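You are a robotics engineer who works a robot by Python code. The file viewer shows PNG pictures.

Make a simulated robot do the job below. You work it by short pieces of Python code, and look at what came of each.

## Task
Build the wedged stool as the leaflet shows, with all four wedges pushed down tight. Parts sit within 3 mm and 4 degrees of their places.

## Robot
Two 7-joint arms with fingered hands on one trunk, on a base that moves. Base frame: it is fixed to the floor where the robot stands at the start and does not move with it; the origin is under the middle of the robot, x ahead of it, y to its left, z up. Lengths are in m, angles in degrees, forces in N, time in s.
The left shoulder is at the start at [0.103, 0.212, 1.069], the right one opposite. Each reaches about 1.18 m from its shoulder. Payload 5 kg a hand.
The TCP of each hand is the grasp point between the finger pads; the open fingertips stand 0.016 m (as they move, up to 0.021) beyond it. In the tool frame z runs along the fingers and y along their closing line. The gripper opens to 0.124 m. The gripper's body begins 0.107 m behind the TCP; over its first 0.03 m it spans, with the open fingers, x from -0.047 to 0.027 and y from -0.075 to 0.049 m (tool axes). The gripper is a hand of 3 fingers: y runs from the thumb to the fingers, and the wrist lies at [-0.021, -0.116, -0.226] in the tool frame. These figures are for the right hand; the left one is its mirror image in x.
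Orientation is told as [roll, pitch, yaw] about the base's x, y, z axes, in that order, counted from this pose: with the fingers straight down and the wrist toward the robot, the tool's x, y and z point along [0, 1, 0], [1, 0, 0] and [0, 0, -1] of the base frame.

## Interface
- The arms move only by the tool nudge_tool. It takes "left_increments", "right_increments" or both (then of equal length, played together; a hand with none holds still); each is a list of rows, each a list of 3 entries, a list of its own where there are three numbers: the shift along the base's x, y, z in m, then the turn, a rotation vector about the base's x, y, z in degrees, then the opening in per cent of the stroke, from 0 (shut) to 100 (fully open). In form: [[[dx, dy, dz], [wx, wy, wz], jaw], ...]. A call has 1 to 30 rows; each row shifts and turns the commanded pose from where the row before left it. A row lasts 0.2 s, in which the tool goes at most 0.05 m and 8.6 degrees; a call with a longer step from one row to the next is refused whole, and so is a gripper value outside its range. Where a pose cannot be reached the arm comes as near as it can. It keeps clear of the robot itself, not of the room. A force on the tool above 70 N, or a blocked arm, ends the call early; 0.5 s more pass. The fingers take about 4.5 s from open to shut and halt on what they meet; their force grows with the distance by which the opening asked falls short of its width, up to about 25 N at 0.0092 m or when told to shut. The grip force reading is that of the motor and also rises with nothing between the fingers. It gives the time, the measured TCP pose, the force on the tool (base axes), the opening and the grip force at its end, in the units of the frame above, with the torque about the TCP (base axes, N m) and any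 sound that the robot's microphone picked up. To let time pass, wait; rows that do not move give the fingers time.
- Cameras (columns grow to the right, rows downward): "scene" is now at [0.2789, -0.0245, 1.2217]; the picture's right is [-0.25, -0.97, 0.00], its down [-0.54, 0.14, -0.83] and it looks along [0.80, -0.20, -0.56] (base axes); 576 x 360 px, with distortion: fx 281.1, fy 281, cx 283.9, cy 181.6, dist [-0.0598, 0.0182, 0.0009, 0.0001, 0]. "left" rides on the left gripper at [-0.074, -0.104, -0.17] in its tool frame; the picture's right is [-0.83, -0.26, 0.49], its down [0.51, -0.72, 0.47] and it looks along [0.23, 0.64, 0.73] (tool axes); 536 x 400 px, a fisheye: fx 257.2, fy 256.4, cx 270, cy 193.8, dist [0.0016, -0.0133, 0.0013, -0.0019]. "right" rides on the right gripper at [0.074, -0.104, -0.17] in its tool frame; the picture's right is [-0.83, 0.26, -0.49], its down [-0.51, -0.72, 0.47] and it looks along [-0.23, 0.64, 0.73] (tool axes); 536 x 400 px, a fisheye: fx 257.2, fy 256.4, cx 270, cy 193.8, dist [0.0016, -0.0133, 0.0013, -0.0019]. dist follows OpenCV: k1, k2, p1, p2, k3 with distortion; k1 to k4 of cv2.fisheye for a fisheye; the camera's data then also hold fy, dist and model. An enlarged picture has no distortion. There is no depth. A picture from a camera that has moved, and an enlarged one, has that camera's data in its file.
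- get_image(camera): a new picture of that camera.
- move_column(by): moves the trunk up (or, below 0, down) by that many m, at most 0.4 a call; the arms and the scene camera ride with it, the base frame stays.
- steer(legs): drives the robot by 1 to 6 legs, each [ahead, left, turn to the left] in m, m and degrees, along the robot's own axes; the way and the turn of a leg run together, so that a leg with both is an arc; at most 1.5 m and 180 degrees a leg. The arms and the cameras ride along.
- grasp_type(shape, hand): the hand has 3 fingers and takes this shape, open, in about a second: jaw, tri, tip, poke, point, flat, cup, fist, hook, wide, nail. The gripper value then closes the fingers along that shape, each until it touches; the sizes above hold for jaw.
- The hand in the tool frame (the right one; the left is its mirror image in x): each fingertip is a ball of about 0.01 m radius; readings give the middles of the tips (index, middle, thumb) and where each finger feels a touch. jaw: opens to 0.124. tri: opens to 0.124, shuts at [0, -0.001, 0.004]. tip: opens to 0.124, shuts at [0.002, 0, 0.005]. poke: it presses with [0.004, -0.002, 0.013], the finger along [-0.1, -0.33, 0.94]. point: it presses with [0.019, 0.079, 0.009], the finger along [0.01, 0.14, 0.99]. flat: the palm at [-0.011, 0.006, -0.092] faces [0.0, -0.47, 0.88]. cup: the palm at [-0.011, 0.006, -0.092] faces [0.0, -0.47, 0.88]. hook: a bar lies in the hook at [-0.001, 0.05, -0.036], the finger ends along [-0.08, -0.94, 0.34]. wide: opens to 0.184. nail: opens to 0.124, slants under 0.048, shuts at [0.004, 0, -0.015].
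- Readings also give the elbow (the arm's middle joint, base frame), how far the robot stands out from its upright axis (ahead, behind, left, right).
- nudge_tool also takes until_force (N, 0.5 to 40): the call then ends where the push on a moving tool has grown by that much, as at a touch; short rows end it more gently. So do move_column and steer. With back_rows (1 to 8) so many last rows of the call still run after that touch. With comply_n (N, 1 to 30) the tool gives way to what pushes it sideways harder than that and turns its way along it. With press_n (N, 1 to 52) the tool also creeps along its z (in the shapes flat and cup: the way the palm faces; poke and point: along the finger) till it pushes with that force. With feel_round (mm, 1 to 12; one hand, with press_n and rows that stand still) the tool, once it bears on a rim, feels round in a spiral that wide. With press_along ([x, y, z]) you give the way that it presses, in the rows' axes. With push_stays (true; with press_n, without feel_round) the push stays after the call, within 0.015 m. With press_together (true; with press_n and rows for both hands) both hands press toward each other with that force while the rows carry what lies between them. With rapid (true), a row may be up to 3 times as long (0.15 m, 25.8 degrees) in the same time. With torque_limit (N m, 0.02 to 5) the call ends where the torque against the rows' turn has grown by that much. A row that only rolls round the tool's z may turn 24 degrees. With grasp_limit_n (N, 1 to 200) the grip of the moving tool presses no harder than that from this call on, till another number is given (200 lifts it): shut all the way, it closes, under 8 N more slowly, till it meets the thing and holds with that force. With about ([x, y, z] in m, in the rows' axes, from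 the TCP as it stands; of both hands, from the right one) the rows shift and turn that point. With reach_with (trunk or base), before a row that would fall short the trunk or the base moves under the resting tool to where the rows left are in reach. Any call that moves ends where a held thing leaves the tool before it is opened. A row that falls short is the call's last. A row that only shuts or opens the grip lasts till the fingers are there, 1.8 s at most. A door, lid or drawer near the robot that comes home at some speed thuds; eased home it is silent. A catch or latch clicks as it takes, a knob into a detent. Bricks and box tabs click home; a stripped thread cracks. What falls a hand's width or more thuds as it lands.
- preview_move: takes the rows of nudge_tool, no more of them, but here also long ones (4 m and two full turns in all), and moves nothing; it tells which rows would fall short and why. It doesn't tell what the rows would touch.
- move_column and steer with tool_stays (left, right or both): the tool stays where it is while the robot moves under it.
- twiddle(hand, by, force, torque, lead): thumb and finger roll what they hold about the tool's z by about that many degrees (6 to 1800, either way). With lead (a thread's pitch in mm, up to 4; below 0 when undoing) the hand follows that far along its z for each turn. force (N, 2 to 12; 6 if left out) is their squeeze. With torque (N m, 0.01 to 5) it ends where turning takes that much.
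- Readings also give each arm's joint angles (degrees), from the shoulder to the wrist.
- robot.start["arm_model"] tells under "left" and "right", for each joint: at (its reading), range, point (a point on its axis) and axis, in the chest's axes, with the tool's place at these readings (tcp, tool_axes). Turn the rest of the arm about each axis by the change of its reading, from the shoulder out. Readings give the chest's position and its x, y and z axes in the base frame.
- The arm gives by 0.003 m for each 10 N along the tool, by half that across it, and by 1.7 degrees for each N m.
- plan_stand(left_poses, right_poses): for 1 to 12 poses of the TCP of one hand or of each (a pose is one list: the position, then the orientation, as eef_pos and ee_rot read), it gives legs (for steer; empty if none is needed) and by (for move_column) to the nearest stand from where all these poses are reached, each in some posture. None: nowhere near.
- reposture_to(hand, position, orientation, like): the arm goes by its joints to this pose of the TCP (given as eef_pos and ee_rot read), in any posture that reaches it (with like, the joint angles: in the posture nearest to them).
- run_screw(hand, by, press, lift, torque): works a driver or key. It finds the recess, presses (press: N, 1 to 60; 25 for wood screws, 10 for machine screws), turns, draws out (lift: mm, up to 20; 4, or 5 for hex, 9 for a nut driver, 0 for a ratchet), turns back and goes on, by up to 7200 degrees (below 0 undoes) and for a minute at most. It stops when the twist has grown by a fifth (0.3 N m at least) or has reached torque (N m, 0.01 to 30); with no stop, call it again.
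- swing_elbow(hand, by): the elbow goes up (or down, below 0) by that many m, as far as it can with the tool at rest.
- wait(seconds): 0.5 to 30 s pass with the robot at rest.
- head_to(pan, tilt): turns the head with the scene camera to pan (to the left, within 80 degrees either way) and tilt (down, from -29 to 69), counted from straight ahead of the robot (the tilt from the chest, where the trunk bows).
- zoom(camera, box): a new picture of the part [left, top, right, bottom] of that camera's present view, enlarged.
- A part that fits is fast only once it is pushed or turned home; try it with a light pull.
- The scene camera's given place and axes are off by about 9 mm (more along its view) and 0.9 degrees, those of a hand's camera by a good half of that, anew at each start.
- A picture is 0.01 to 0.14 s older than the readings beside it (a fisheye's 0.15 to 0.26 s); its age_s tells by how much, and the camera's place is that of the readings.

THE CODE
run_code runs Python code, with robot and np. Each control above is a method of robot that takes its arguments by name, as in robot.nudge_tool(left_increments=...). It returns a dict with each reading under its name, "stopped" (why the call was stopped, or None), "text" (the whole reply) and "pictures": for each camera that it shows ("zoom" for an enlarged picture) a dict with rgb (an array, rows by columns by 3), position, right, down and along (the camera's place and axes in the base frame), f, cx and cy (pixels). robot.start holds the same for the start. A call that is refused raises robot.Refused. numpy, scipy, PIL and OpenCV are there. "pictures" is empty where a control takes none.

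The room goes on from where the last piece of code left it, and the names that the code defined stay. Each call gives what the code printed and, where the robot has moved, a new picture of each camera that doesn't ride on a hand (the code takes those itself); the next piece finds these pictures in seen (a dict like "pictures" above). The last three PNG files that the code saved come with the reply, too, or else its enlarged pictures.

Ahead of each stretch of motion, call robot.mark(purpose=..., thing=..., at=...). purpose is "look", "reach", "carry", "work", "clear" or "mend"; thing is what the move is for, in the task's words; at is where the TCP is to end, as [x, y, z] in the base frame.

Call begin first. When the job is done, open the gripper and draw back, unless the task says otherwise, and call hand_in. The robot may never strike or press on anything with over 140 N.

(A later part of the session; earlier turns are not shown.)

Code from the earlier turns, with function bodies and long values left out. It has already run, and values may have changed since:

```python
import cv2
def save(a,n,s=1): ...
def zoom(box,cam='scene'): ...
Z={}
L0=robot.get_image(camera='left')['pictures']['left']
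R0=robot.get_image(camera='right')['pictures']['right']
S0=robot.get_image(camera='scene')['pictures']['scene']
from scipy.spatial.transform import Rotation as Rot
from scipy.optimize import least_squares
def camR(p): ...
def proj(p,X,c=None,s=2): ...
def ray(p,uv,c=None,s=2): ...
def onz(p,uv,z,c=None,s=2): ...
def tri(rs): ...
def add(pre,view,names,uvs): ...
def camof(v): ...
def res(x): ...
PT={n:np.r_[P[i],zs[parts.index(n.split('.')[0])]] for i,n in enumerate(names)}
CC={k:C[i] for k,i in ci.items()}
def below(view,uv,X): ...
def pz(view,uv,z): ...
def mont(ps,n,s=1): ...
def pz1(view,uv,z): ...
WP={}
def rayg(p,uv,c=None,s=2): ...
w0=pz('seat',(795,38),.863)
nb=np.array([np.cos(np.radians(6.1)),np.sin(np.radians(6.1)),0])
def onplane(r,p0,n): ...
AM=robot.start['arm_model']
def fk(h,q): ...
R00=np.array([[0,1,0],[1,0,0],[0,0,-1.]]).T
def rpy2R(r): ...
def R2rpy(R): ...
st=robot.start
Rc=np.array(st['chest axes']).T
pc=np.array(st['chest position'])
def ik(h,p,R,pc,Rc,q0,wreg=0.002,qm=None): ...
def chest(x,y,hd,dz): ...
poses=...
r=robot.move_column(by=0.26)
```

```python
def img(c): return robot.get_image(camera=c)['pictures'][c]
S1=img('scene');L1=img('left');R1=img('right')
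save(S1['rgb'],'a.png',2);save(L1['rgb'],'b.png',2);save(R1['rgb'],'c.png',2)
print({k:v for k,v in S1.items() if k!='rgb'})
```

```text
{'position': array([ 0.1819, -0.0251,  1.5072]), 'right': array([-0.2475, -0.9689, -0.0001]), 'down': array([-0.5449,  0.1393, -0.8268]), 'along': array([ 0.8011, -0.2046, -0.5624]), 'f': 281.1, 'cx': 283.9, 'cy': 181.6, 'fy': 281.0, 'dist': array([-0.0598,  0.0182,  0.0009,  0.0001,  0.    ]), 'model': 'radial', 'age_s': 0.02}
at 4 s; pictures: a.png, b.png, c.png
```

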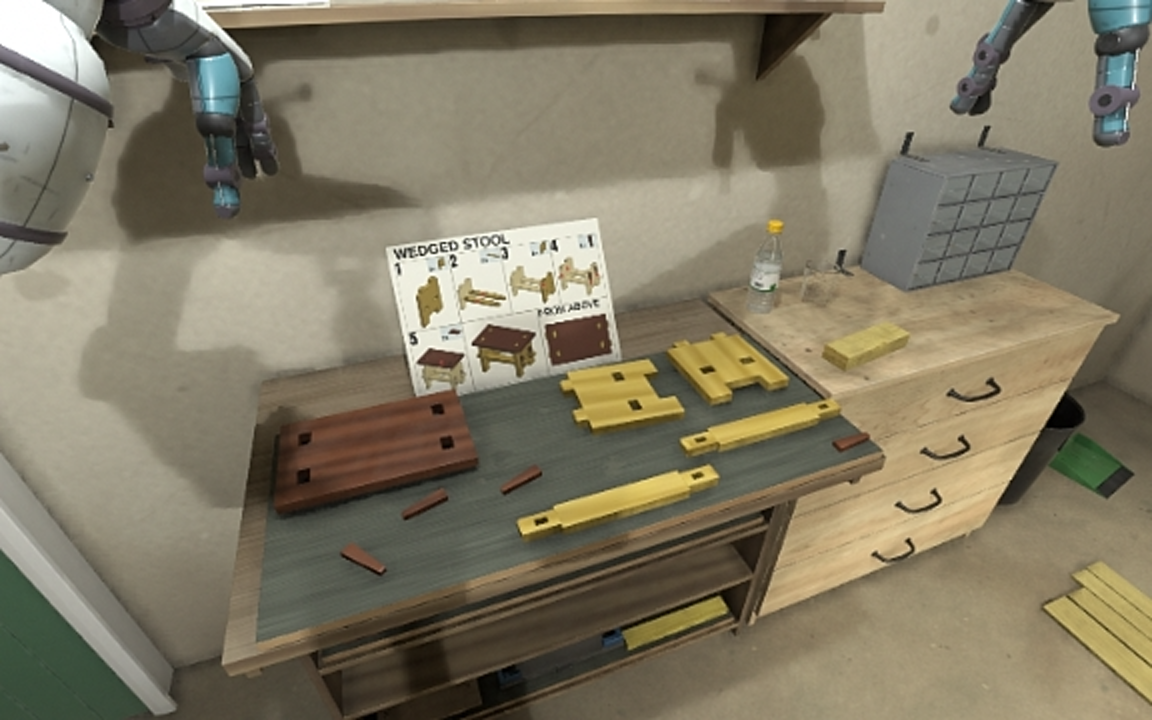

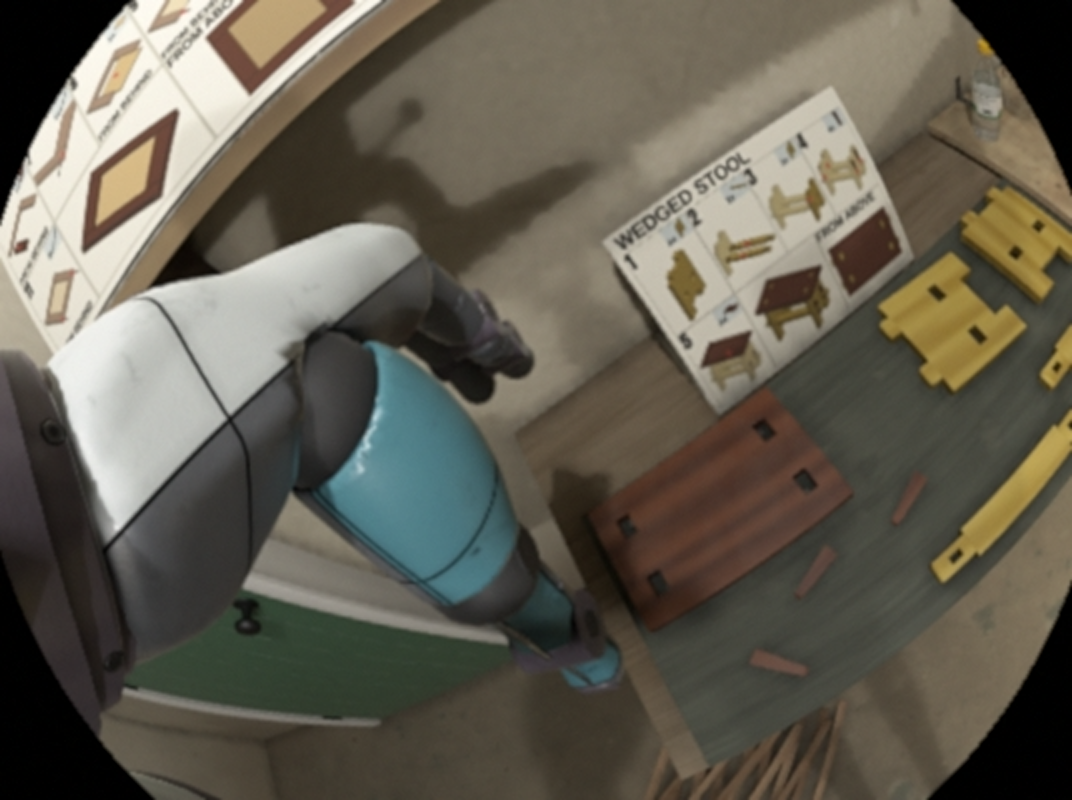

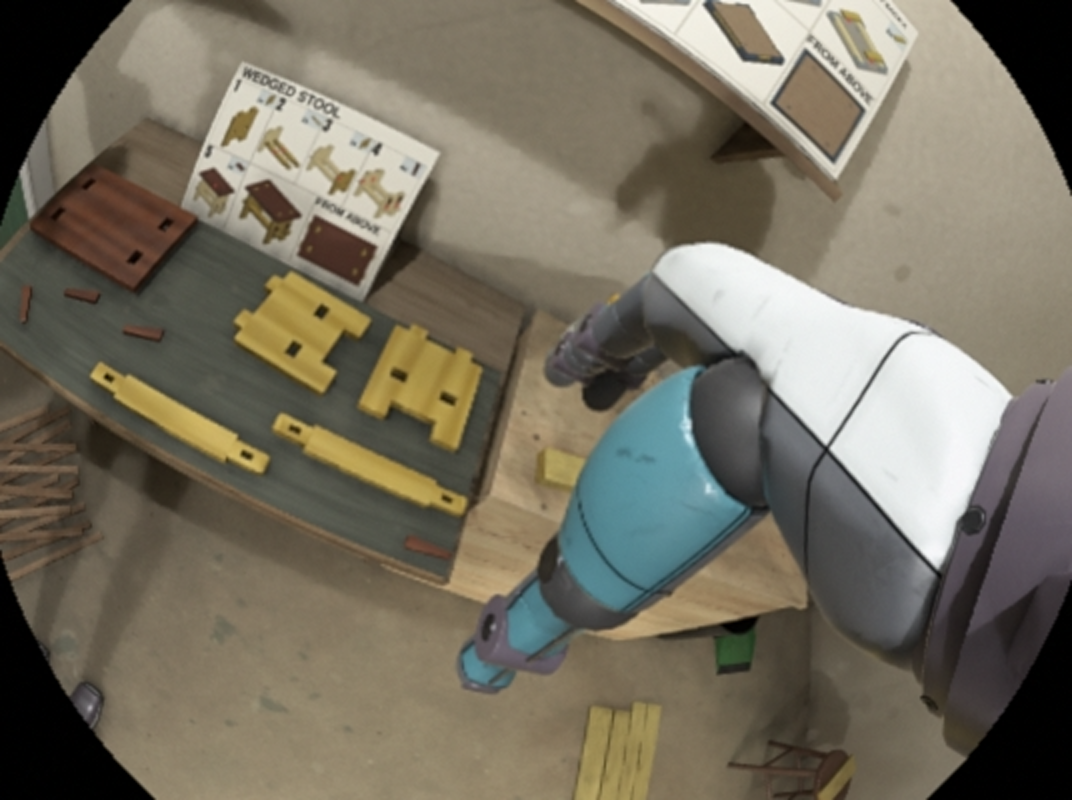

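```python
print(tri([rayg(S1,(883,13),CC['scene']),rayg(R1,(838,199),CC['right']),rayg(R0,(968,83),CC['right'])]))
Z['s1a']=zoom([272,160,400,220]);Z['s1b']=zoom([130,185,280,295])
def overlay(p,pts,c,s=2,col=(255,0,0),segs=None,base=None):
    a=cv2.resize(p['rgb'],None,fx=s,fy=s,interpolation=cv2.INTER_CUBIC).copy() if base is None else base
    if pts is not None and len(pts):
        for u,v in proj(p,np.array(pts),c,s):
            if abs(u)<5000 and abs(v)<5000: cv2.circle(a,(int(round(u*16)),int(round(v*16))),2*16,col,-1,cv2.LINE_AA,4)
    if segs is not None:
        for A,B in segs:
            if min((np.array([A,B])-p['position'])@p['along'])<0.02: continue
            q=proj(p,np.array([A,B]),c,s)
            if np.abs(q).max()<20000: cv2.line(a,tuple(int(x) for x in np.round(q[0]*16)),tuple(int(x) for x in np.round(q[1]*16)),col,1,cv2.LINE_AA,4)
    return a
save(overlay(Z['s1a'],list(PT.values()),CC['scene']),'a.png');save(overlay(Z['s1b'],list(PT.values()),CC['scene'],col=(0,255,255)),'b.png')
```

```text
[ 1.1428 -0.8207  1.4874]
at 4 s; pictures: a.png, b.png
```

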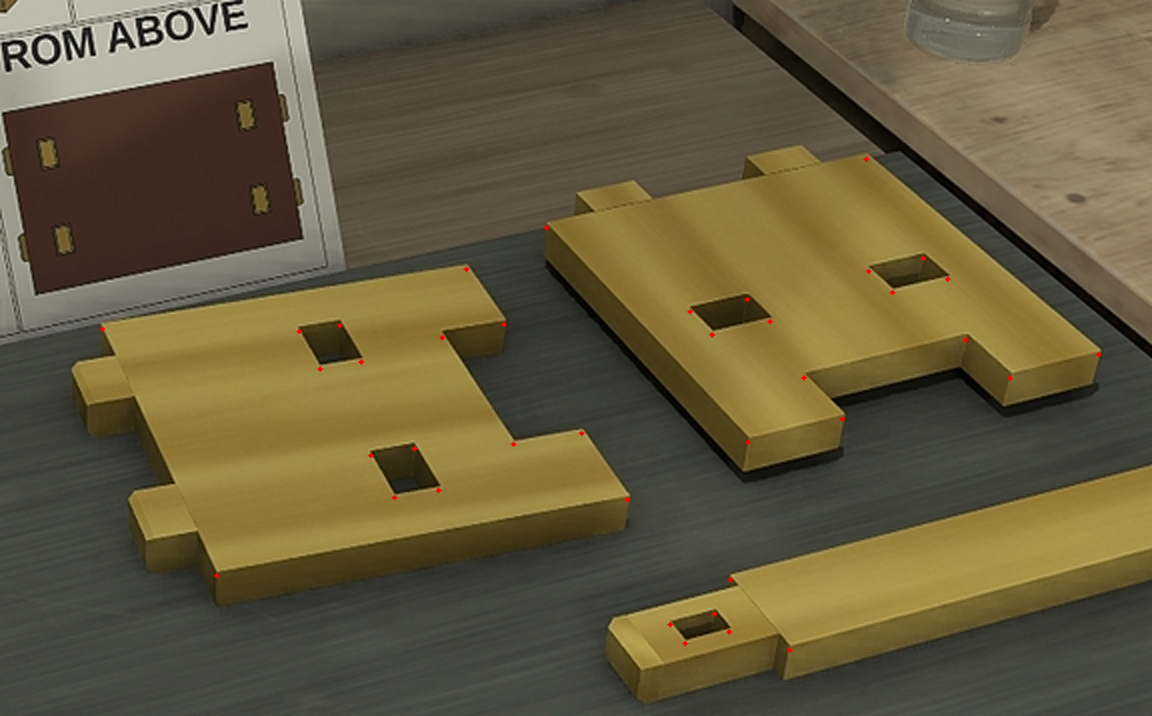

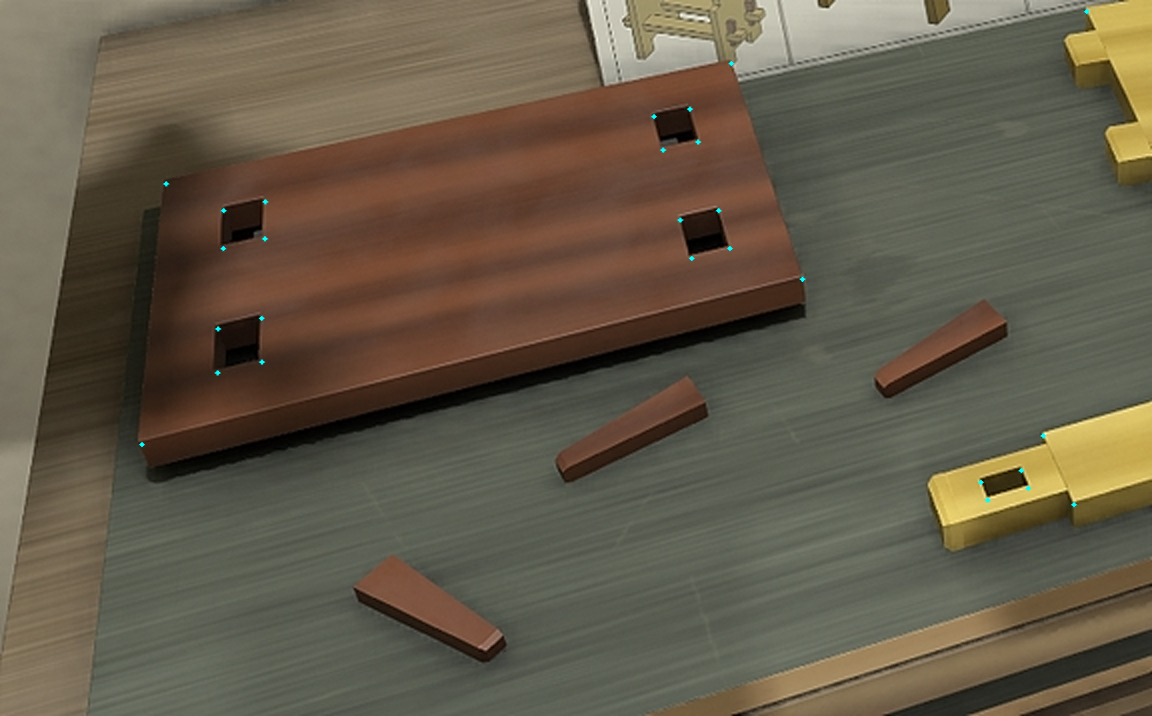

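```python
r=robot.steer(legs=[[0.19,-0.215,6]],tool_stays='left')
print(r['text'])
r=robot.head_to(pan=-14,tilt=50)
print(r['text'])
```

```text
time_s: 10.1
left_eef_pos: [0.7968, 0.1707, 1.3586]
left_ee_rot: [0.1, 0.0, 0.0]
left_contact_force: [-0.4, 0.2, -0.2]
left_moment: [0.02, -0.01, -0.01]
left_finger_gap: 0.1235
left_gripper_force: 0.1
left_shape: jaw
left_fingertips: [[-0.0095, 0.0706, 0.0037], [0.0153, 0.0721, 0.005], [0.0, -0.0719, 0.003]]
left_joint angles: [83.4, 46.3, -21.5, 114.8, 63.0, -115.4, 33.4]
left_elbow: [0.5001, 0.3883, 1.2308]
right_eef_pos: [0.8652, -0.6969, 1.4219]
right_ee_rot: [-0.2, 0.0, 6.2]
right_contact_force: [0.0, -0.2, 1.0]
right_moment: [0.01, 0.0, -0.03]
right_finger_gap: 0.1237
right_gripper_force: 0.1
right_shape: jaw
right_fingertips: [[0.0088, 0.0711, 0.0031], [-0.0162, 0.0719, 0.0054], [-0.0002, -0.072, 0.0018]]
right_joint angles: [15.8, 110.6, 20.3, 96.3, 104.8, -69.8, 13.7]
right_elbow: [0.3452, -0.8392, 1.5114]
trunk travel left (down, up): [-0.518, 0.046]
robot x, y, heading: [0.1964, -0.1969, 6.0]
stands out: [0.732, 0.26, 0.645, 0.739]
chest position: [0.2204, -0.1951, 1.338]
chest axes: [[0.9527, 0.1041, -0.2854], [-0.1086, 0.9941, 0.0001], [0.2837, 0.0309, 0.9584]]
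head pan, tilt: [-14.3, 34.1]
time_s: 11.2
left_eef_pos: [0.7967, 0.1706, 1.3587]
left_ee_rot: [0.1, 0.0, 0.0]
left_contact_force: [0.6, 0.0, 1.2]
left_moment: [-0.03, -0.03, 0.02]
left_finger_gap: 0.1235
left_gripper_force: 0.0
left_shape: jaw
left_fingertips: [[-0.0095, 0.0706, 0.0037], [0.0153, 0.0721, 0.005], [0.0, -0.0719, 0.003]]
left_joint angles: [83.4, 46.3, -21.5, 114.8, 63.0, -115.4, 33.4]
left_elbow: [0.5001, 0.3883, 1.2308]
right_eef_pos: [0.8651, -0.6968, 1.4221]
right_ee_rot: [-0.2, -0.1, 6.2]
right_contact_force: [-0.2, 0.0, 0.6]
right_moment: [0.02, 0.02, 0.0]
right_finger_gap: 0.1237
right_gripper_force: 0.0
right_shape: jaw
right_fingertips: [[0.0088, 0.0711, 0.0031], [-0.0162, 0.0719, 0.0054], [-0.0002, -0.072, 0.0018]]
right_joint angles: [15.8, 110.6, 20.3, 96.3, 104.8, -69.8, 13.7]
right_elbow: [0.3452, -0.8392, 1.5114]
trunk travel left (down, up): [-0.518, 0.046]
robot x, y, heading: [0.1965, -0.1969, 6.0]
stands out: [0.732, 0.26, 0.645, 0.738]
chest position: [0.2203, -0.195, 1.338]
chest axes: [[0.9528, 0.1041, -0.2853], [-0.1086, 0.9941, 0.0], [0.2836, 0.031, 0.9584]]
head pan, tilt: [-14.1, 49.9]
at 11 s; pictures: scene
```

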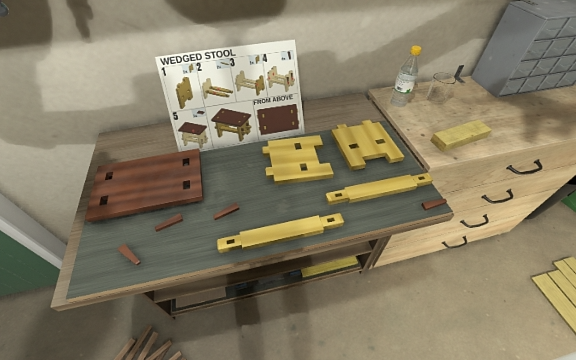

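```python
D=dict(t=0.017,ew=0.0837,eh=0.168,hx=0.0445,hw=0.014,hz=0.078,hh=0.0091,nw=0.039,nh=0.029,tw=0.015,tl=0.0165,
       rl=0.0997,rw=0.0203,nwid=0.0137,tn=0.0555,s0=0.0153,s1=0.0337,sw=0.0052,
       sl=0.1485,sb=0.0935,shy=0.1087,sha=0.0152,shb=0.0097,wl=0.070,w0=0.020,w1=0.0095,wt=0.0095)
def prism(poly,ax,a,b,skip=()):
    # poly: 2d points in the other two axes (in order), extruded along ax from a to b
    def P(p,h):
        l=list(p); l.insert(ax,h); return l
    E=[];n=len(poly)
    for i in range(n):
        p,q=poly[i],poly[(i+1)%n]
        if i not in skip: E+=[(P(p,a),P(q,a)),(P(p,b),P(q,b))]
        if i not in skip and (i-1)%n not in skip: E.append((P(p,a),P(p,b)))
    return E
def rect(x0,x1,y0,y1): return [(x0,y0),(x1,y0),(x1,y1),(x0,y1)]
def model(kind,d=None):
    d=d or D; t=d['t']/2
    if kind=='E':
        w,h,hx,tw,tl,nw,nh=[d[k] for k in 'ew eh hx tw tl nw nh'.split()]
        poly=[(-w,0),(-nw,0),(-nw,nh),(nw,nh),(nw,0),(w,0),(w,h),(hx+tw,h),(hx+tw,h+tl),(hx-tw,h+tl),(hx-tw,h),(-hx+tw,h),(-hx+tw,h+tl),(-hx-tw,h+tl),(-hx-tw,h),(-w,h)]
        E=prism(poly,1,-t,t,skip=(8,12))
        z0,z1=d['hz']-d['hh'],d['hz']+d['hh'];hw=d['hw']
        for s in (-1,1): E+=prism(rect(s*hx-hw,s*hx+hw,z0,z1),1,-t,t)
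        B=[(-w,-nw,0,nh),(nw,w,0,nh),(-w,w,nh,z0),(-w,w,z1,h),(-w,-hx-hw,z0,z1),(hx+hw,w,z0,z1),(-hx+hw,hx-hw,z0,z1),(hx-tw,hx+tw,h,h+tl+.002),(-hx-tw,-hx+tw,h,h+tl+.002)]
        B=[((b[0],-t,b[2]-.0004*(b[2]>0 and b[1]-b[0]<.1)),(b[1],t,b[3]+.0004*(b[1]-b[0]<.1))) for b in B]
    if kind=='R':
        l,w,n,tn=d['rl'],d['rw'],d['nwid'],d['tn']; e=l+tn-.004
        poly=[(-w,-l),(-n,-l),(-n,-e),(n,-e),(n,-l),(w,-l),(w,l),(n,l),(n,e),(-n,e),(-n,l),(-w,l)]
        E=prism(poly,2,-t,t,skip=(2,8)); B=[((-w,-l,-t),(w,l,t)),((-n,-l-d['s0'],-t),(n,l+d['s0'],t)),((-n,-e,-t),(-d['sw'],e,t)),((d['sw'],-e,-t),(n,e,t))]
        for s in (-1,1):
            E+=prism(rect(-d['sw'],d['sw'],s*(l+d['s0']),s*(l+d['s1'])),2,-t,t)
            c=d.get('ch',0.0018); q=rect(-n+c,n-c,-t+c,t-c)
            E+=[((q[i][0],s*(l+tn),q[i][1]),(q[(i+1)%4][0],s*(l+tn),q[(i+1)%4][1])) for i in range(4)]
            ys=sorted([s*(l+d['s1']),s*e]); B.append(((-n,ys[0],-t),(n,ys[1],t)))
            ys=sorted([s*(e-.001),s*(l+tn)]); B.append(((-n+c,ys[0],-t+c),(n-c,ys[1],t-c)))
    if kind=='S':
        E=prism(rect(-d['sb'],d['sb'],-d['sl'],d['sl']),2,-t,t); hx,a,b,y=d['hx'],d['sha'],d['shb'],d['shy']
        for s in (-1,1):
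            for s2 in (-1,1): E+=prism(rect(s*hx-a,s*hx+a,s2*y-b,s2*y+b),2,-t,t)
        B=[((x0,-d['sl'],-t),(x1,d['sl'],t)) for x0,x1 in [(-d['sb'],-hx-a),(-hx+a,hx-a),(hx+a,d['sb'])]]+[((-d['sb'],y0,-t),(d['sb'],y1,t)) for y0,y1 in [(-d['sl'],-y-b),(-y+b,y-b),(y+b,d['sl'])]]
    if kind=='W':
        t=d['wt']/2; L=d['wl']; Lc=L-.0035; wc=d['w0']+(d['w1']-d['w0'])*Lc/L
        E=prism([(0,0),(d['w0'],0),(wc,-Lc),(0,-Lc)],0,-t,t,skip=(2,))
        q=rect(-t+.0015,t-.0015,0,d['w1']); E+=[((*q[i],-L),(*q[(i+1)%4],-L)) for i in range(4)]
        B=[((-t,0,-Lc*k/20),(t,d['w0']+(wc-d['w0'])*k/20,0)) for k in range(1,21)]+[((-t+.0015,0,-L),(t-.0015,d['w1'],0))]
    return np.array(E,float),np.array(B,float)
def T(p,R=None):
    M=np.eye(4); M[:3,3]=p
    if R is not None: M[:3,:3]=R
    return M
def Rv(v): return Rot.from_rotvec(np.radians(v)).as_matrix()
def Rz(a): return Rv([0,0,a])
def ap(M,X): return np.asarray(X,float)@M[:3,:3].T+M[:3,3]
inv=np.linalg.inv
def visible(X,cam,poses):
    ok=np.ones(len(X),bool)
    for n,M in poses.items():
        Mi=inv(M); o=ap(Mi,cam); x=ap(Mi,X); dd=o-x; dd[np.abs(dd)<1e-9]=1e-9
        for lo,hi in model(n[0])[1]:
            t0=(lo+1e-4-x)/dd; t1=(hi-1e-4-x)/dd
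            a=np.minimum(t0,t1).max(1); b=np.maximum(t0,t1).min(1)
            ok&=~((b>np.maximum(a,0))&(a<1))
    return ok
def samples(n,poses,p,step=0.003):
    E,_=model(n[0]); I=[];S=[]
    for i,(a,b) in enumerate(E):
        k=max(2,int(np.linalg.norm(b-a)/step)); I+=[i]*k; S+=list((np.arange(k)+.7)/(k+.4))
    I=np.array(I);S=np.array(S)[:,None]
    X=ap(poses[n],E[I,0]*(1-S)+E[I,1]*S)
    ok=visible(X,p['position'],poses)&((X-p['position'])@p['along']>0.03)
    return I[ok],S[ok]
def cof(p): return CC[p['cam']]
def zoom(box,cam='scene'):
    p=robot.zoom(camera=cam,box=[int(b) for b in box])['pictures']['zoom']; p['cam']=cam; return p
def img(c):
    p=robot.get_image(camera=c)['pictures'][c]; p['cam']=c; return p
for k in Z: Z[k]['cam']=camof(k)
def zoomat(cam,X,pad=8,p=None):
    p=p or img(cam); uv=proj(p,np.array(X),CC[cam],1); H,Wd=p['rgb'].shape[:2]
    lo=uv.min(0)-pad; hi=uv.max(0)+pad
    return zoom([max(0,lo[0]),max(0,lo[1]),min(Wd,hi[0]),min(H,hi[1])],cam)
def verts(n,poses=None): return ap((poses or PO)[n],model(n[0])[0].reshape(-1,3))
def draw(p,poses,which=None,s=2,col=(0,255,255),pts=None):
    a=cv2.resize(p['rgb'],None,fx=s,fy=s,interpolation=cv2.INTER_CUBIC).copy()
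    for n in (which or poses):
        I,S=samples(n,poses,p,0.0015); E,_=model(n[0])
        if len(I)==0: continue
        uv=np.round(proj(p,ap(poses[n],E[I,0]*(1-S)+E[I,1]*S),cof(p),s)).astype(int)
        for u,v in uv:
            if 0<=u<a.shape[1] and 0<=v<a.shape[0]: cv2.circle(a,(int(u),int(v)),1 if s>=2 else 0,col,-1)
    if pts is not None: a=overlay(p,pts,cof(p),s,base=a)
    return a
from scipy.ndimage import map_coordinates,gaussian_filter
def match(n,poses,p,rad,thr=3.0,c=None):
    c=cof(p) if c is None else c
    I,S=samples(n,poses,p); E,_=model(n[0])
    if len(I)==0: return None
    X=E[I,0]*(1-S)+E[I,1]*S; dX=E[I,1]-E[I,0]; dX=dX/np.linalg.norm(dX,axis=1)[:,None]*1e-4
    uv=proj(p,ap(poses[n],X),c,1); tg=proj(p,ap(poses[n],X+dX),c,1)-uv; tg/=np.linalg.norm(tg,axis=1)[:,None]+1e-12
    nr=np.c_[-tg[:,1],tg[:,0]]
    if 'g' not in p: p['g']=[gaussian_filter(p['rgb'][...,k].astype(float),0.7) for k in range(3)]
    o=np.arange(-rad-.5,rad+.51,0.25); prof=0
    for tt in (-2,-1,0,1,2):
        Q=uv[:,None]+o[None,:,None]*nr[:,None]+tt*tg[:,None]
        prof=prof+np.stack([map_coordinates(g,[Q[...,1],Q[...,0]],order=1,mode='nearest') for g in p['g']],-1)/5
    G=np.linalg.norm(prof[:,4:]-prof[:,:-4],axis=-1); oo=o[2:-2]
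    k=(G*np.exp(-.5*(oo/rad)**2)).argmax(1); g=G[np.arange(len(k)),k]
    H,Wd=p['rgb'].shape[:2]
    ok=(g>thr)&(k>0)&(k<len(oo)-1)&(uv[:,0]>3)&(uv[:,0]<Wd-4)&(uv[:,1]>3)&(uv[:,1]<H-4)
    w=np.clip(G-0.6*g[:,None],0,None)*(np.abs(oo[None]-oo[k][:,None])<=1.5); off=(w*oo).sum(1)/(w.sum(1)+1e-9)
    # one side must have the part's colour
    def woody(col):
        r,gr,b=col[:,0],col[:,1],col[:,2]
        return ((r>1.45*b)&(gr>1.3*b)&(gr>.62*r)) if n[0] in 'ER' else ((r>1.25*gr)&(r>1.35*b))
    ii=np.arange(len(k)); ok&=woody(prof[ii,np.clip(k+2-8,0,len(o)-1)])|woody(prof[ii,np.clip(k+2+8,0,len(o)-1)])
    return I[ok],S[ok],(uv+off[:,None]*nr)[ok],nr[ok]
def dT(M,x):
    return T(M[:3,3]+x[:3],Rot.from_rotvec(x[3:6]).as_matrix()@M[:3,:3])
def fit(n,views,poses=None,sig=(.01,.01,.01,5,5,5),rads=(10,6,4,2.5,2),verbose=True):
    poses=dict(poses or PO); M0=poses[n].copy(); sg=np.r_[sig[:3],np.radians(sig[3:])]; x=np.zeros(6); E,_=model(n[0])
    for rad in rads:
        ms=[(p,match(n,poses,p,rad)) for p in views]; ms=[(p,m) for p,m in ms if m is not None and len(m[0])]
        def f(x):
            M=dT(M0,x*sg)
            return np.concatenate([((proj(p,ap(M,E[I,0]*(1-S)+E[I,1]*S),cof(p),1)-q)*nr).sum(1) for p,(I,S,q,nr) in ms]+[x*.5]*8)
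        s=least_squares(f,x,loss='cauchy',f_scale=max(.5,rad/4)); x=s.x; poses[n]=dT(M0,x*sg)
    if verbose: print(n,'d mm',(x*sg)[:3].round(4)*1000,'deg',np.degrees((x*sg)[3:]).round(2),'n',[len(m[0]) for p,m in ms],'med',np.median(np.abs(s.fun[:-48])).round(2))
    return poses[n]
def mean(pre,ks): return np.mean([PT[pre+'.'+k] for k in ks.split()],0)
def unit(v): v=np.array(v,float); return v/np.linalg.norm(v)
ez=np.array([0,0,1.]); PO={}
for n,ft,tp in (('E1','B G','A H'),('E2','B G','A H')):
    zz=unit(mean(n,tp)-mean(n,ft)); yy=-ez; PO[n]=T(mean(n,ft)-ez*.0085,np.c_[np.cross(yy,zz),yy,zz])
for n in ('R1','R2'):
    yy=unit(mean(n,'lf ln')-mean(n,'rf rn')); PO[n]=T(mean(n,'lf ln rf rn')-ez*.0085,np.c_[np.cross(yy,ez),yy,ez])
yy=unit(mean('S','fl nl')-mean('S','fr nr')); PO['S']=T(mean('S','fl nl fr nr')-ez*.0085,np.c_[np.cross(yy,ez),yy,ez])
for w in WP:
    Q=np.c_[WP[w],np.full(4,.8795)]; i,j,k=(0,1,3) if w=='w4' else (1,0,2)
    zz=unit(Q[i]-Q[k]); yy=Q[j]-Q[i]; yy=unit(yy-zz*(yy@zz)); PO[w.upper()]=T(Q[i],np.c_[np.cross(yy,zz),yy,zz])
S2=img('scene')
for n in PO: Z['s2'+n]=zoomat('scene',verts(n),p=S2)
mont([draw(Z['s2'+n],PO,s=1) for n in ('E1','E2','R1','S','W3','W4')],'a.png')
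print(S2['position'])
```

```text
a.png cell 576 358
[ 0.3663 -0.1993  1.4833]
at 11 s; pictures: a.png
```

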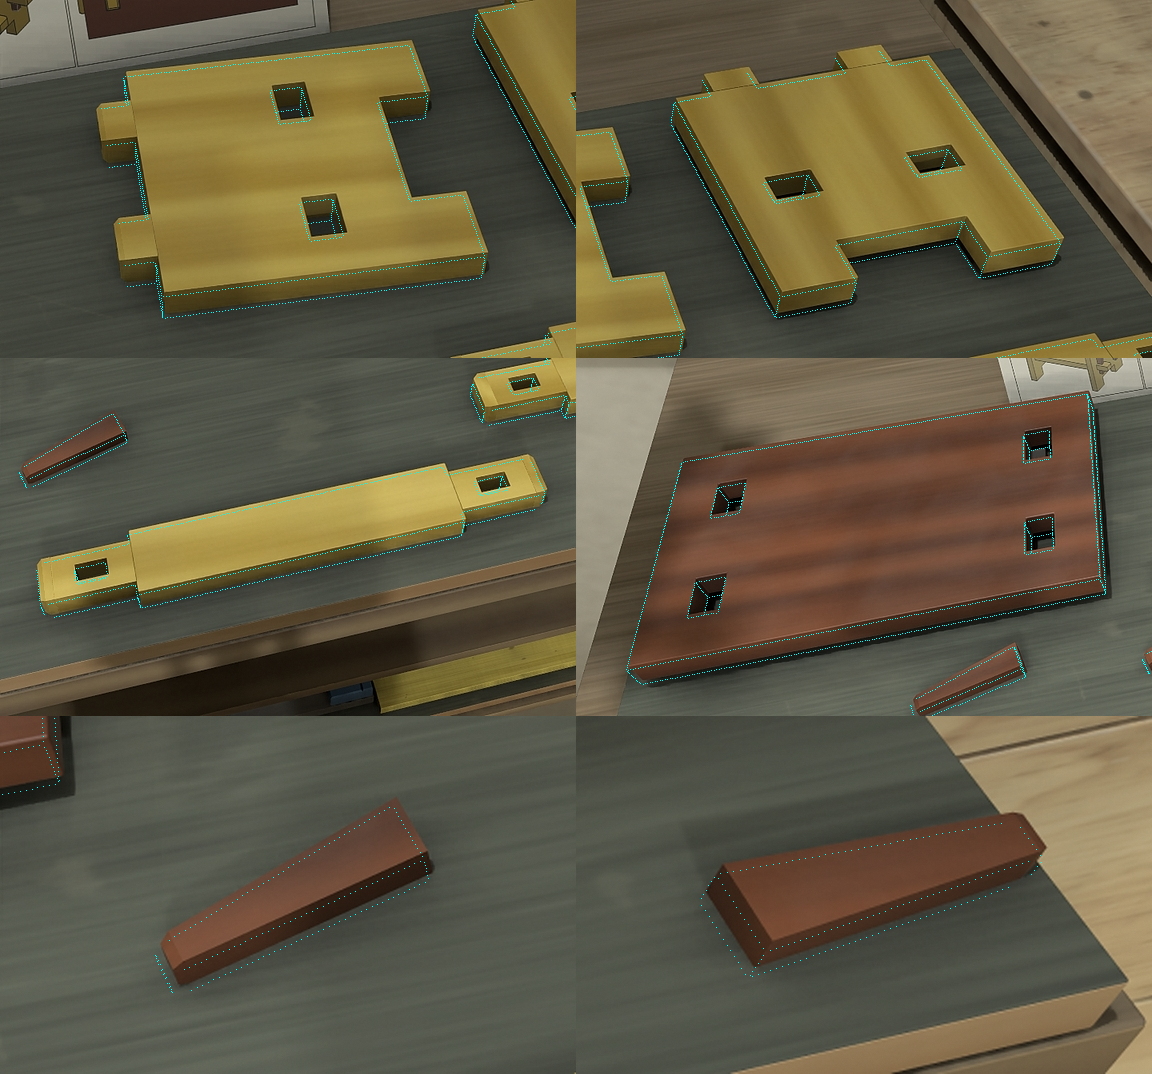

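```python
_model0=model
_mc={}
def model(kind,d=None):
    d=d or D; key=(kind,tuple(d.values()))
    if key in _mc: return _mc[key]
    E,B=_model0(kind,d)
    if kind=='E':
        w,h,hx,tw,tl,nw,nh,hw=[d[k] for k in 'ew eh hx tw tl nw nh hw'.split()]; t=d['t']/2; z0,z1=d['hz']-d['hh'],d['hz']+d['hh']
        B=[(-w,-nw,0,z0),(nw,w,0,z0),(-w,w,nh,z0),(-w,w,z1,h),(-w,-hx-hw,0,h),(hx+hw,w,0,h),(-hx+hw,hx-hw,nh,h),(hx-tw,hx+tw,z1,h+tl),(-hx-tw,-hx+tw,z1,h+tl)]
        B=np.array([((b[0],-t,b[2]),(b[1],t,b[3])) for b in B])
    if len(_mc)>2000: _mc.clear()
    _mc[key]=(E,B); return E,B
L2=img('left');R2=img('right')
for n in ('E1','E2','R1','R2'): Z['R2'+n]=zoomat('right',verts(n),p=R2)
for n in ('E1','S','W1','W2','W3'): Z['L2'+n]=zoomat('left',verts(n),p=L2)
import time
def station(p): return (p['cam'],)+tuple(np.round(p['position'],3))
def globalfit(views,PO,dims,rads=(8,5,3,2)):
    ns=list(PO); sts=sorted(set(station(p) for p in views)); cams=['scene','left','right']
    P0={n:PO[n].copy() for n in ns}; D0=dict(D)
    sgc=np.concatenate([np.r_[[.006*s]*3,[np.radians(.6)*s]*3] for s in (1,.55,.55)]); sgs=np.r_[[.0003]*3,[np.radians(.05)]*3]
    x=np.r_[np.concatenate([CC[c] for c in cams])/sgc,np.zeros(6*len(sts)+3*len(ns)+3+len(dims))]
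    def un(x):
        C=dict(zip(cams,(x[:18]*sgc).reshape(3,6))); i=18
        S=dict(zip(sts,x[i:i+6*len(sts)].reshape(-1,6)*sgs)); i+=6*len(sts)
        pp=x[i:i+3*len(ns)].reshape(-1,3); i+=3*len(ns); zz=x[i:i+3]; i+=3
        d=dict(D0); 
        for k,v in zip(dims,x[i:]): d[k]=D0[k]+v*.001
        P={n:dT(P0[n],np.r_[pp[j,:2]*.003,zz[{'E2':1,'S':2}.get(n,0)]*.003+((d['wt']-D0['wt'])/2 if n[0]=='W' else (d['t']-D0['t'])/2),0,0,pp[j,2]*.01]) for j,n in enumerate(ns)}
        return C,S,P,d
    for rad in rads:
        C,S,P,d=un(x); D.update(d); ms=[]
        for p in views:
            c=C[p['cam']]+S[station(p)]; H,Wd=p['rgb'].shape[:2]
            for n in ns:
                uv=proj(p,verts(n,P),c,1)
                if ((uv[:,0]>0)&(uv[:,0]<Wd)&(uv[:,1]>0)&(uv[:,1]<H)).mean()<.25: continue
                m=match(n,{n:P[n]},p,rad,c=c)
                if m is not None and len(m[0])>10: ms.append((p,n,m))
        def f(x):
            C,S,P,d=un(x); o=[]
            for p,n,(I,s,q,nr) in ms:
                E=model(n[0],d)[0]; o.append(((proj(p,ap(P[n],E[I,0]*(1-s)+E[I,1]*s),C[p['cam']]+S[station(p)],1)-q)*nr).sum(1))
            return np.concatenate(o)
        r0=f(x); J=np.array([(f(x+1e-3*e)-r0)/1e-3 for e in np.eye(len(x))]).T
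        lam=np.r_[np.ones(18+6*len(sts)),np.full(len(x)-18-6*len(sts),.02)]; dx=np.zeros(len(x))
        for _ in range(12):
            r=r0+J@dx; w=1/(1+(r/max(.4,rad/6))**2)/2**2
            A=J.T@(J*w[:,None])+np.diag(lam); dx=np.linalg.solve(A,-J.T@(w*r0)-lam*x)
        x=x+dx; print(rad,len(r0),np.median(np.abs(r)))
    C,S,P,d=un(x); D.update(d); sd=np.sqrt(np.diag(inv(A)))
    print('sd',(sd[:18]*sgc).reshape(3,6)); return C,S,P
for n in PO:
    if n[0]=='W': PO[n][2,3]=.875+D['wt']/2
    elif n in('E1','R1','R2'): PO[n][2,3]=.875+D['t']/2
t0=time.time()
vs=[Z[k] for k in Z if k not in('lf1','lf2')]
C_,S_,P_=globalfit(vs,PO,[k for k in D if k!='tl'])
print(time.time()-t0)
for c in C_: print(c,C_[c][:3],np.degrees(C_[c][3:]))
for s in S_: print(s,S_[s][:3],np.degrees(S_[s][3:]))
print({k:round(v*1000,2) for k,v in D.items()})
for n in P_: print(n,P_[n][:3,3],P_[n][:3,1],P_[n][:3,2])
CC=C_;PO=P_
```

```text
8 22473 0.2039908843708368
5 22835 0.179066217872201
3 22799 0.16449073187267288
2 22788 0.15907886416678527
sd [[0.0021 0.0014 0.0016 0.0006 0.0015 0.0012]
 [0.0021 0.0013 0.0015 0.0012 0.0013 0.0015]
 [0.0017 0.0019 0.0016 0.0013 0.0011 0.0013]]
7.323466777801514
scene [ 0.0005 -0.0045 -0.0008] [-0.0328 -0.7028  0.0158]
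left [0.0004 0.0028 0.0054] [ 0.1146 -0.0149  0.132 ]
right [ 0.0028  0.0015 -0.0004] [-0.1146  0.1321 -0.2223]
('left', np.float64(0.693), np.float64(0.096), np.float64(1.529)) [ 0.     -0.0002  0.    ] [ 0.0145 -0.0261 -0.0032]
('left', np.float64(0.698), np.float64(0.085), np.float64(1.27)) [-0.      0.0002  0.    ] [-0.0118  0.0258  0.0062]
('right', np.float64(0.506), np.float64(-0.495), np.float64(1.333)) [ 0.      0.0001 -0.0002] [-0.0125 -0.0296  0.0065]
('right', np.float64(0.754), np.float64(-0.634), np.float64(1.594)) [-0.     -0.      0.0002] [ 0.0099  0.0327 -0.0116]
('scene', np.float64(0.182), np.float64(-0.025), np.float64(1.507)) [-0.      0.0001 -0.    ] [ 0.0027 -0.001  -0.008 ]
('scene', np.float64(0.279), np.float64(-0.024), np.float64(1.222)) [-0.     -0.0002  0.    ] [-0.0112  0.0007 -0.0045]
('scene', np.float64(0.366), np.float64(-0.199), np.float64(1.483)) [ 0.      0.0001 -0.    ] [ 0.0082 -0.0045  0.0127]
{'t': np.float64(17.34), 'ew': np.float64(85.16), 'eh': np.float64(169.99), 'hx': np.float64(44.99), 'hw': np.float64(14.46), 'hz': np.float64(79.01), 'hh': np.float64(9.52), 'nw': np.float64(40.09), 'nh': np.float64(29.96), 'tw': np.float64(15.18), 'tl': 16.5, 'rl': np.float64(100.78), 'rw': np.float64(20.92), 'nwid': np.float64(14.07), 'tn': np.float64(56.39), 's0': np.float64(15.3), 's1': np.float64(34.34), 'sw': np.float64(5.45), 'sl': np.float64(149.83), 'sb': np.float64(94.87), 'shy': np.float64(110.02), 'sha': np.float64(15.43), 'shb': np.float64(9.85), 'wl': np.float64(70.12), 'w0': np.float64(20.1), 'w1': np.float64(10.11), 'wt': np.float64(9.71)}
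E1 [ 0.9661 -0.4017  0.878 ] [ 0.  0. -1.] [-0.0231  0.9997  0.    ]
E2 [ 0.9037 -0.5445  0.886 ] [ 0.  0. -1.] [0.9941 0.1084 0.    ]
R1 [ 0.717  -0.2345  0.878 ] [-0.1091  0.994   0.    ] [0. 0. 1.]
R2 [ 0.8176 -0.5235  0.878 ] [-0.1022  0.9948  0.    ] [0. 0. 1.]
S [0.9199 0.122  0.89  ] [-0.1091  0.994   0.    ] [0. 0. 1.]
W1 [0.7355 0.1514 0.8742] [-0.672   0.7405  0.    ] [0.7405 0.672  0.    ]
W2 [0.7898 0.0152 0.8742] [0.9333 0.3591 0.    ] [ 0.3591 -0.9333  0.    ]
W3 [ 0.8063 -0.1317  0.8742] [0.9237 0.3832 0.    ] [ 0.3832 -0.9237  0.    ]
W4 [ 0.7537 -0.6183  0.8742] [-0.9978 -0.0667  0.    ] [-0.0667  0.9978  0.    ]
at 11 s; pictures: 067_zoom.png, 068_zoom.png, 069_zoom.png
```

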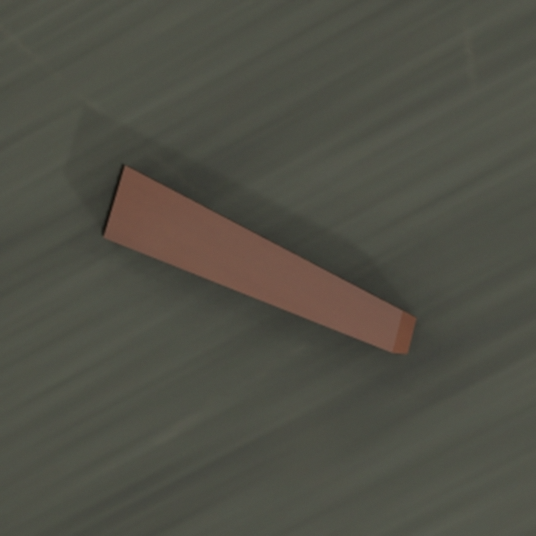

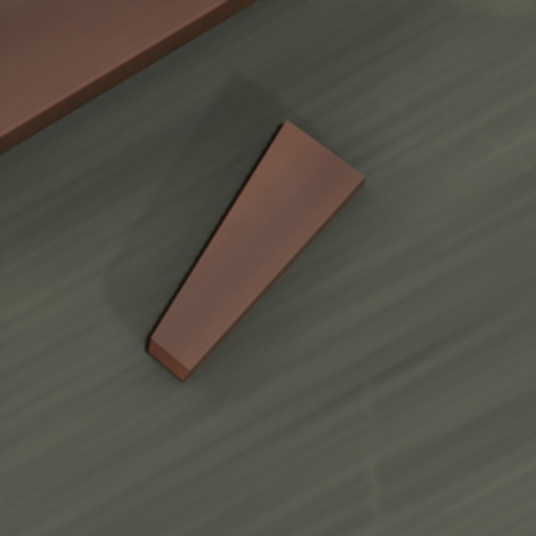

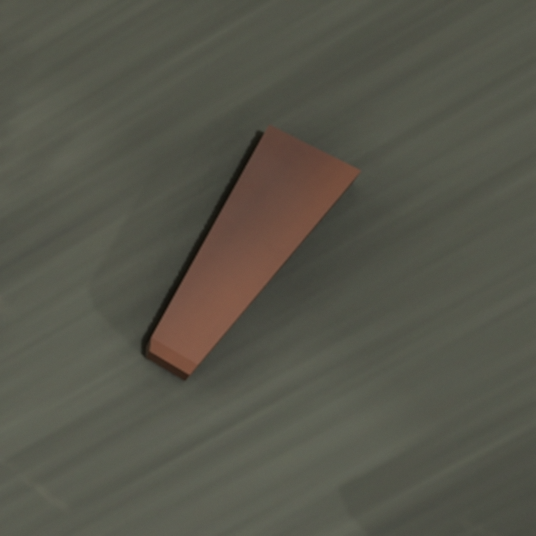

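```python
D={k:float(v) for k,v in D.items()}
from scipy.spatial.transform import Slerp
ST=dict(r); ZM=0.8693; BY=6.0
U=Rz(BY)@np.array([1,0,0.]); V=Rz(BY)@np.array([0,1,0.])
JAW={'left':100.,'right':100.}
def pose(h): return T(ST[h+'_eef_pos'],rpy2R(ST[h+'_ee_rot']))
def PR(p,rpy): return T(p,rpy2R(rpy))
def upd(r,hs=('left','right'),show=True):
    global last
    last=r
    for k in [k for k in ST if 'touch' in k]: ST.pop(k)
    ST.update({k:v for k,v in r.items() if k not in('pictures',)})
    if show:
        skip=('trunk travel','robot x','stands out','chest','head pan','_shape')+tuple(h+'_' for h in ('left','right') if h not in hs)
        print(' | '.join(l for l in r['text'].split('\n') if not any(l.startswith(s) or (s=='_shape' and s in l) for s in skip)))
    if r['stopped']: print('STOPPED',r['stopped'])
    return r
def dense(Ms,v,w,blend):
    # polyline through poses, corners rounded; parameter in rows at full speed
    L=[0]
    for a,b in zip(Ms,Ms[1:]):
        L.append(L[-1]+max(np.linalg.norm(b[:3,3]-a[:3,3])/v,np.degrees(Rot.from_matrix(b[:3,:3]@a[:3,:3].T).magnitude())/w,1e-4))
    s=np.linspace(0,L[-1],600); P=np.array([np.interp(s,L,[M[i,3] for M in Ms]) for i in range(3)]).T
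    Q=Slerp(L,Rot.from_matrix([M[:3,:3] for M in Ms]))(s).as_quat()
    for i in range(1,len(Q)):
        if Q[i]@Q[i-1]<0: Q[i]*=-1
    A=np.c_[P,Q]; k=int(min(250,blend/L[-1]*600))
    if k>1 and len(Ms)>2:
        Ap=np.r_[2*A[0]-A[k:0:-1],A,2*A[-1]-A[-2:-k-2:-1]]; ker=np.hanning(2*k+1); ker/=ker.sum()
        A=np.array([np.convolve(Ap[:,i],ker,'valid') for i in range(7)]).T
    return A,L[-1]
def plan(goals,jaw=None,v=.04,w=7,blend=.8,n=None,start=None):
    jaw=jaw or {}; ds={}
    for h,g in goals.items():
        g=[g] if isinstance(g,np.ndarray) else g
        ds[h]=dense([(start or {}).get(h,pose(h))]+g,v,w,blend)
    Lm=max(d[1] for d in ds.values()); N=n or max(2,int(np.ceil(Lm+2)))
    sp=np.minimum(1,np.minimum(np.arange(1,N+1),np.arange(N,0,-1))/3); s=np.r_[0,np.cumsum(sp)]/sp.sum()
    rows={};path={}
    for h,(A,_) in ds.items():
        B=np.array([np.interp(s,np.linspace(0,1,len(A)),A[:,i]) for i in range(7)]).T; R=Rot.from_quat(B[:,3:])
        j=jaw.get(h,JAW[h])
        rows[h]=[[[float(x) for x in B[i+1,:3]-B[i,:3]],[float(x) for x in (R[i+1]*R[i].inv()).as_rotvec(degrees=True)],float(j(s[i+1]) if callable(j) else j)] for i in range(N)]
        path[h]=[T(B[i,:3],R[i].as_matrix()) for i in range(N+1)]
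    return rows,path
def play(rows,show=True,**kw):
    N=len(next(iter(rows.values())))
    for i in range(0,N,30):
        r=robot.nudge_tool(**{h+'_increments':rw[i:i+30] for h,rw in rows.items()},**kw)
        for h in rows: JAW[h]=rows[h][min(i+30,N)-1][2]
        upd(r,tuple(rows) if show is True else (show or ()),bool(show) and (i+30>=N or r['stopped'] is not None))
        if r['stopped']: break
    return r
def prev(rows):
    t=robot.preview_move(**{h+'_increments':rw[:30] for h,rw in rows.items()})['text']; print('preview:',t); return t
def go(goals,jaw=None,v=.04,w=7,blend=.8,n=None,**kw):
    return play(plan(goals,jaw,v,w,blend,n)[0],**kw)
def step(h,d=(0,0,0),w=(0,0,0),n=1,jaw=None,rest=0,**kw):
    j=float(JAW[h] if jaw is None else jaw)
    return play({h:[[[float(x)/n for x in d],[float(x)/n for x in w],j]]*n+[[[0,0,0],[0,0,0],j]]*rest},**kw)
def sh(M,d): return T(M[:3,3]+np.array(d),M[:3,:3])
def simpath(h,path,every=4):
    q=np.array(ST[h+'_joint angles']); Rc=np.array(ST['chest axes']).T; pc=np.array(ST['chest position'])
    for i,M in enumerate(path):
        q,e,pts=ik(h,M[:3,3],M[:3,:3],pc,Rc,q)
        if i%every==0 or i==len(path)-1: print(i,q.round(0),round(e,2),'elbow',pts[3].round(2),'wrist',pts[5].round(2))
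robot.mark(purpose='reach',thing='first end of the stool',at=[0.963,-0.282,0.865])
upd(robot.grasp_type(shape='wide',hand='right'),('right',))
CG=0.120
g=ap(PO['E1'],[0,0,CG]); print(g)
GR=PR([g[0],g[1],0.93],[0,0,1.3]); GL=PR([0.82,-0.03,1.14],[0,0,-84])
rows,path=plan({'right':[sh(GR,[-.02,-.02,.08]),GR],'left':GL},jaw={'left':50})
print(len(rows['right'])); prev(rows); simpath('right',path['right']); simpath('left',path['left'])
```

```text
time_s: 12.1 | right_eef_pos: [0.8653, -0.6967, 1.4221] | right_ee_rot: [-0.2, -0.1, 6.2] | right_contact_force: [-0.6, -0.1, -0.2] | right_moment: [-0.03, 0.03, 0.0] | right_finger_gap: 0.1814 | right_gripper_force: 0.0 | right_fingertips: [[0.0093, 0.1003, -0.0172], [-0.0163, 0.0992, -0.0159], [-0.0008, -0.1022, -0.0185]] | right_joint angles: [15.8, 110.6, 20.4, 96.3, 104.8, -69.8, 13.7] | right_elbow: [0.3452, -0.8392, 1.5114]
[ 0.9633 -0.2818  0.878 ]
19
preview: every row is in reach
left fingertips at the last pose, as now bent (base frame): [[0.82, -0.102, 1.135], [0.845, -0.1, 1.134], [0.814, 0.041, 1.137]]
right fingertips at the last pose, as now bent (base frame): [[1.064, -0.268, 0.947], [1.064, -0.293, 0.946], [0.862, -0.283, 0.948]]
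0 [ 16. 110.  20.  96. 105. -70.  14.] 0.0 elbow [ 0.35 -0.84  1.51] wrist [ 0.75 -0.73  1.65]
4 [ 10. 112.  19. 107.  98. -60.  28.] 0.0 elbow [ 0.37 -0.83  1.52] wrist [ 0.77 -0.65  1.56]
8 [ -6. 121.  21. 115.  86. -47.  51.] 0.0 elbow [ 0.44 -0.79  1.56] wrist [ 0.79 -0.54  1.45]
12 [-26. 133.  29. 116.  67. -42.  79.] 0.0 elbow [ 0.55 -0.71  1.56] wrist [ 0.81 -0.43  1.34]
16 [-44. 144.  37. 111.  53. -45.  99.] 0.0 elbow [ 0.65 -0.62  1.5 ] wrist [ 0.83 -0.32  1.23]
19 [-54. 147.  40. 105.  47. -44. 103.] 0.0 elbow [ 0.69 -0.6   1.44] wrist [ 0.85 -0.31  1.16]
0 [  84.   47.  -22.  115.   64. -115.   34.] 0.0 elbow [0.5  0.39 1.23] wrist [0.68 0.19 1.58]
4 [  79.   46.  -21.  116.   68. -109.   24.] 0.0 elbow [0.5  0.38 1.2 ] wrist [0.69 0.19 1.55]
8 [  74.   43.  -21.  115.   74. -103.    9.] 0.0 elbow [0.5  0.36 1.16] wrist [0.72 0.17 1.49]
12 [  70.   39.  -24.  113.   79. -100.   -8.] 0.0 elbow [0.51 0.34 1.13] wrist [0.76 0.15 1.44]
16 [  69.   34.  -28.  108.   84. -100.  -25.] 0.0 elbow [0.53 0.3  1.11] wrist [0.81 0.11 1.39]
19 [  68.   31.  -30.  105.   86. -100.  -33.] 0.0 elbow [0.54 0.29 1.1 ] wrist [0.83 0.09 1.37]
at 12 s; pictures: scene
```

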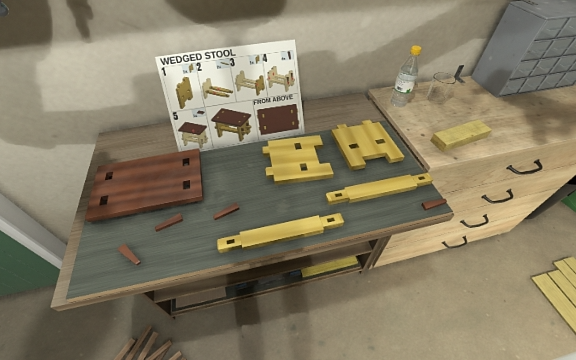

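```python
GR=PR([g[0]+.0015,g[1],0.905],[0,0,1.3])
go({'right':[sh(GR,[-.02,-.02,.08]),GR],'left':GL},jaw={'left':50})
R3=img('right');L3=img('left');S3=img('scene')
save(draw(R3,PO,['E1']),'a.png');save(L3['rgb'],'b.png',2);save(S3['rgb'],'c.png',2)
```

```text
time_s: 16.4 | left_eef_pos: [0.8213, -0.0318, 1.139] | left_ee_rot: [-0.1, -0.1, -83.9] | left_contact_force: [0.7, 0.6, 0.9] | left_moment: [-0.02, 0.02, -0.01] | left_finger_gap: 0.062 | left_gripper_force: 0.0 | left_fingertips: [[-0.0083, 0.0407, 0.0053], [0.0148, 0.0409, 0.0045], [-0.0004, -0.0417, 0.0032]] | left_joint angles: [73.1, 36.3, -38.6, 104.6, 90.9, -93.0, -33.5] | left_elbow: [0.532, 0.3169, 1.1327] | right_eef_pos: [0.9652, -0.2803, 0.9049] | right_ee_rot: [0.0, 0.1, 1.3] | right_contact_force: [-0.6, -0.7, 0.3] | right_moment: [0.05, 0.03, -0.02] | right_finger_gap: 0.184 | right_gripper_force: 0.1 | right_fingertips: [[0.0095, 0.1008, -0.02], [-0.0158, 0.1019, -0.0172], [-0.0009, -0.103, -0.0197]] | right_joint angles: [-58.4, 146.0, 42.7, 103.0, 45.0, -45.9, 101.7] | right_elbow: [0.6894, -0.6054, 1.4117] | left joints allow a turn about the tool's z of: [150.0, -190.0] | right joints allow a turn about the tool's z of: [20.0, -40.0]
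at 16 s; pictures: scene, a.png, b.png, c.png
```

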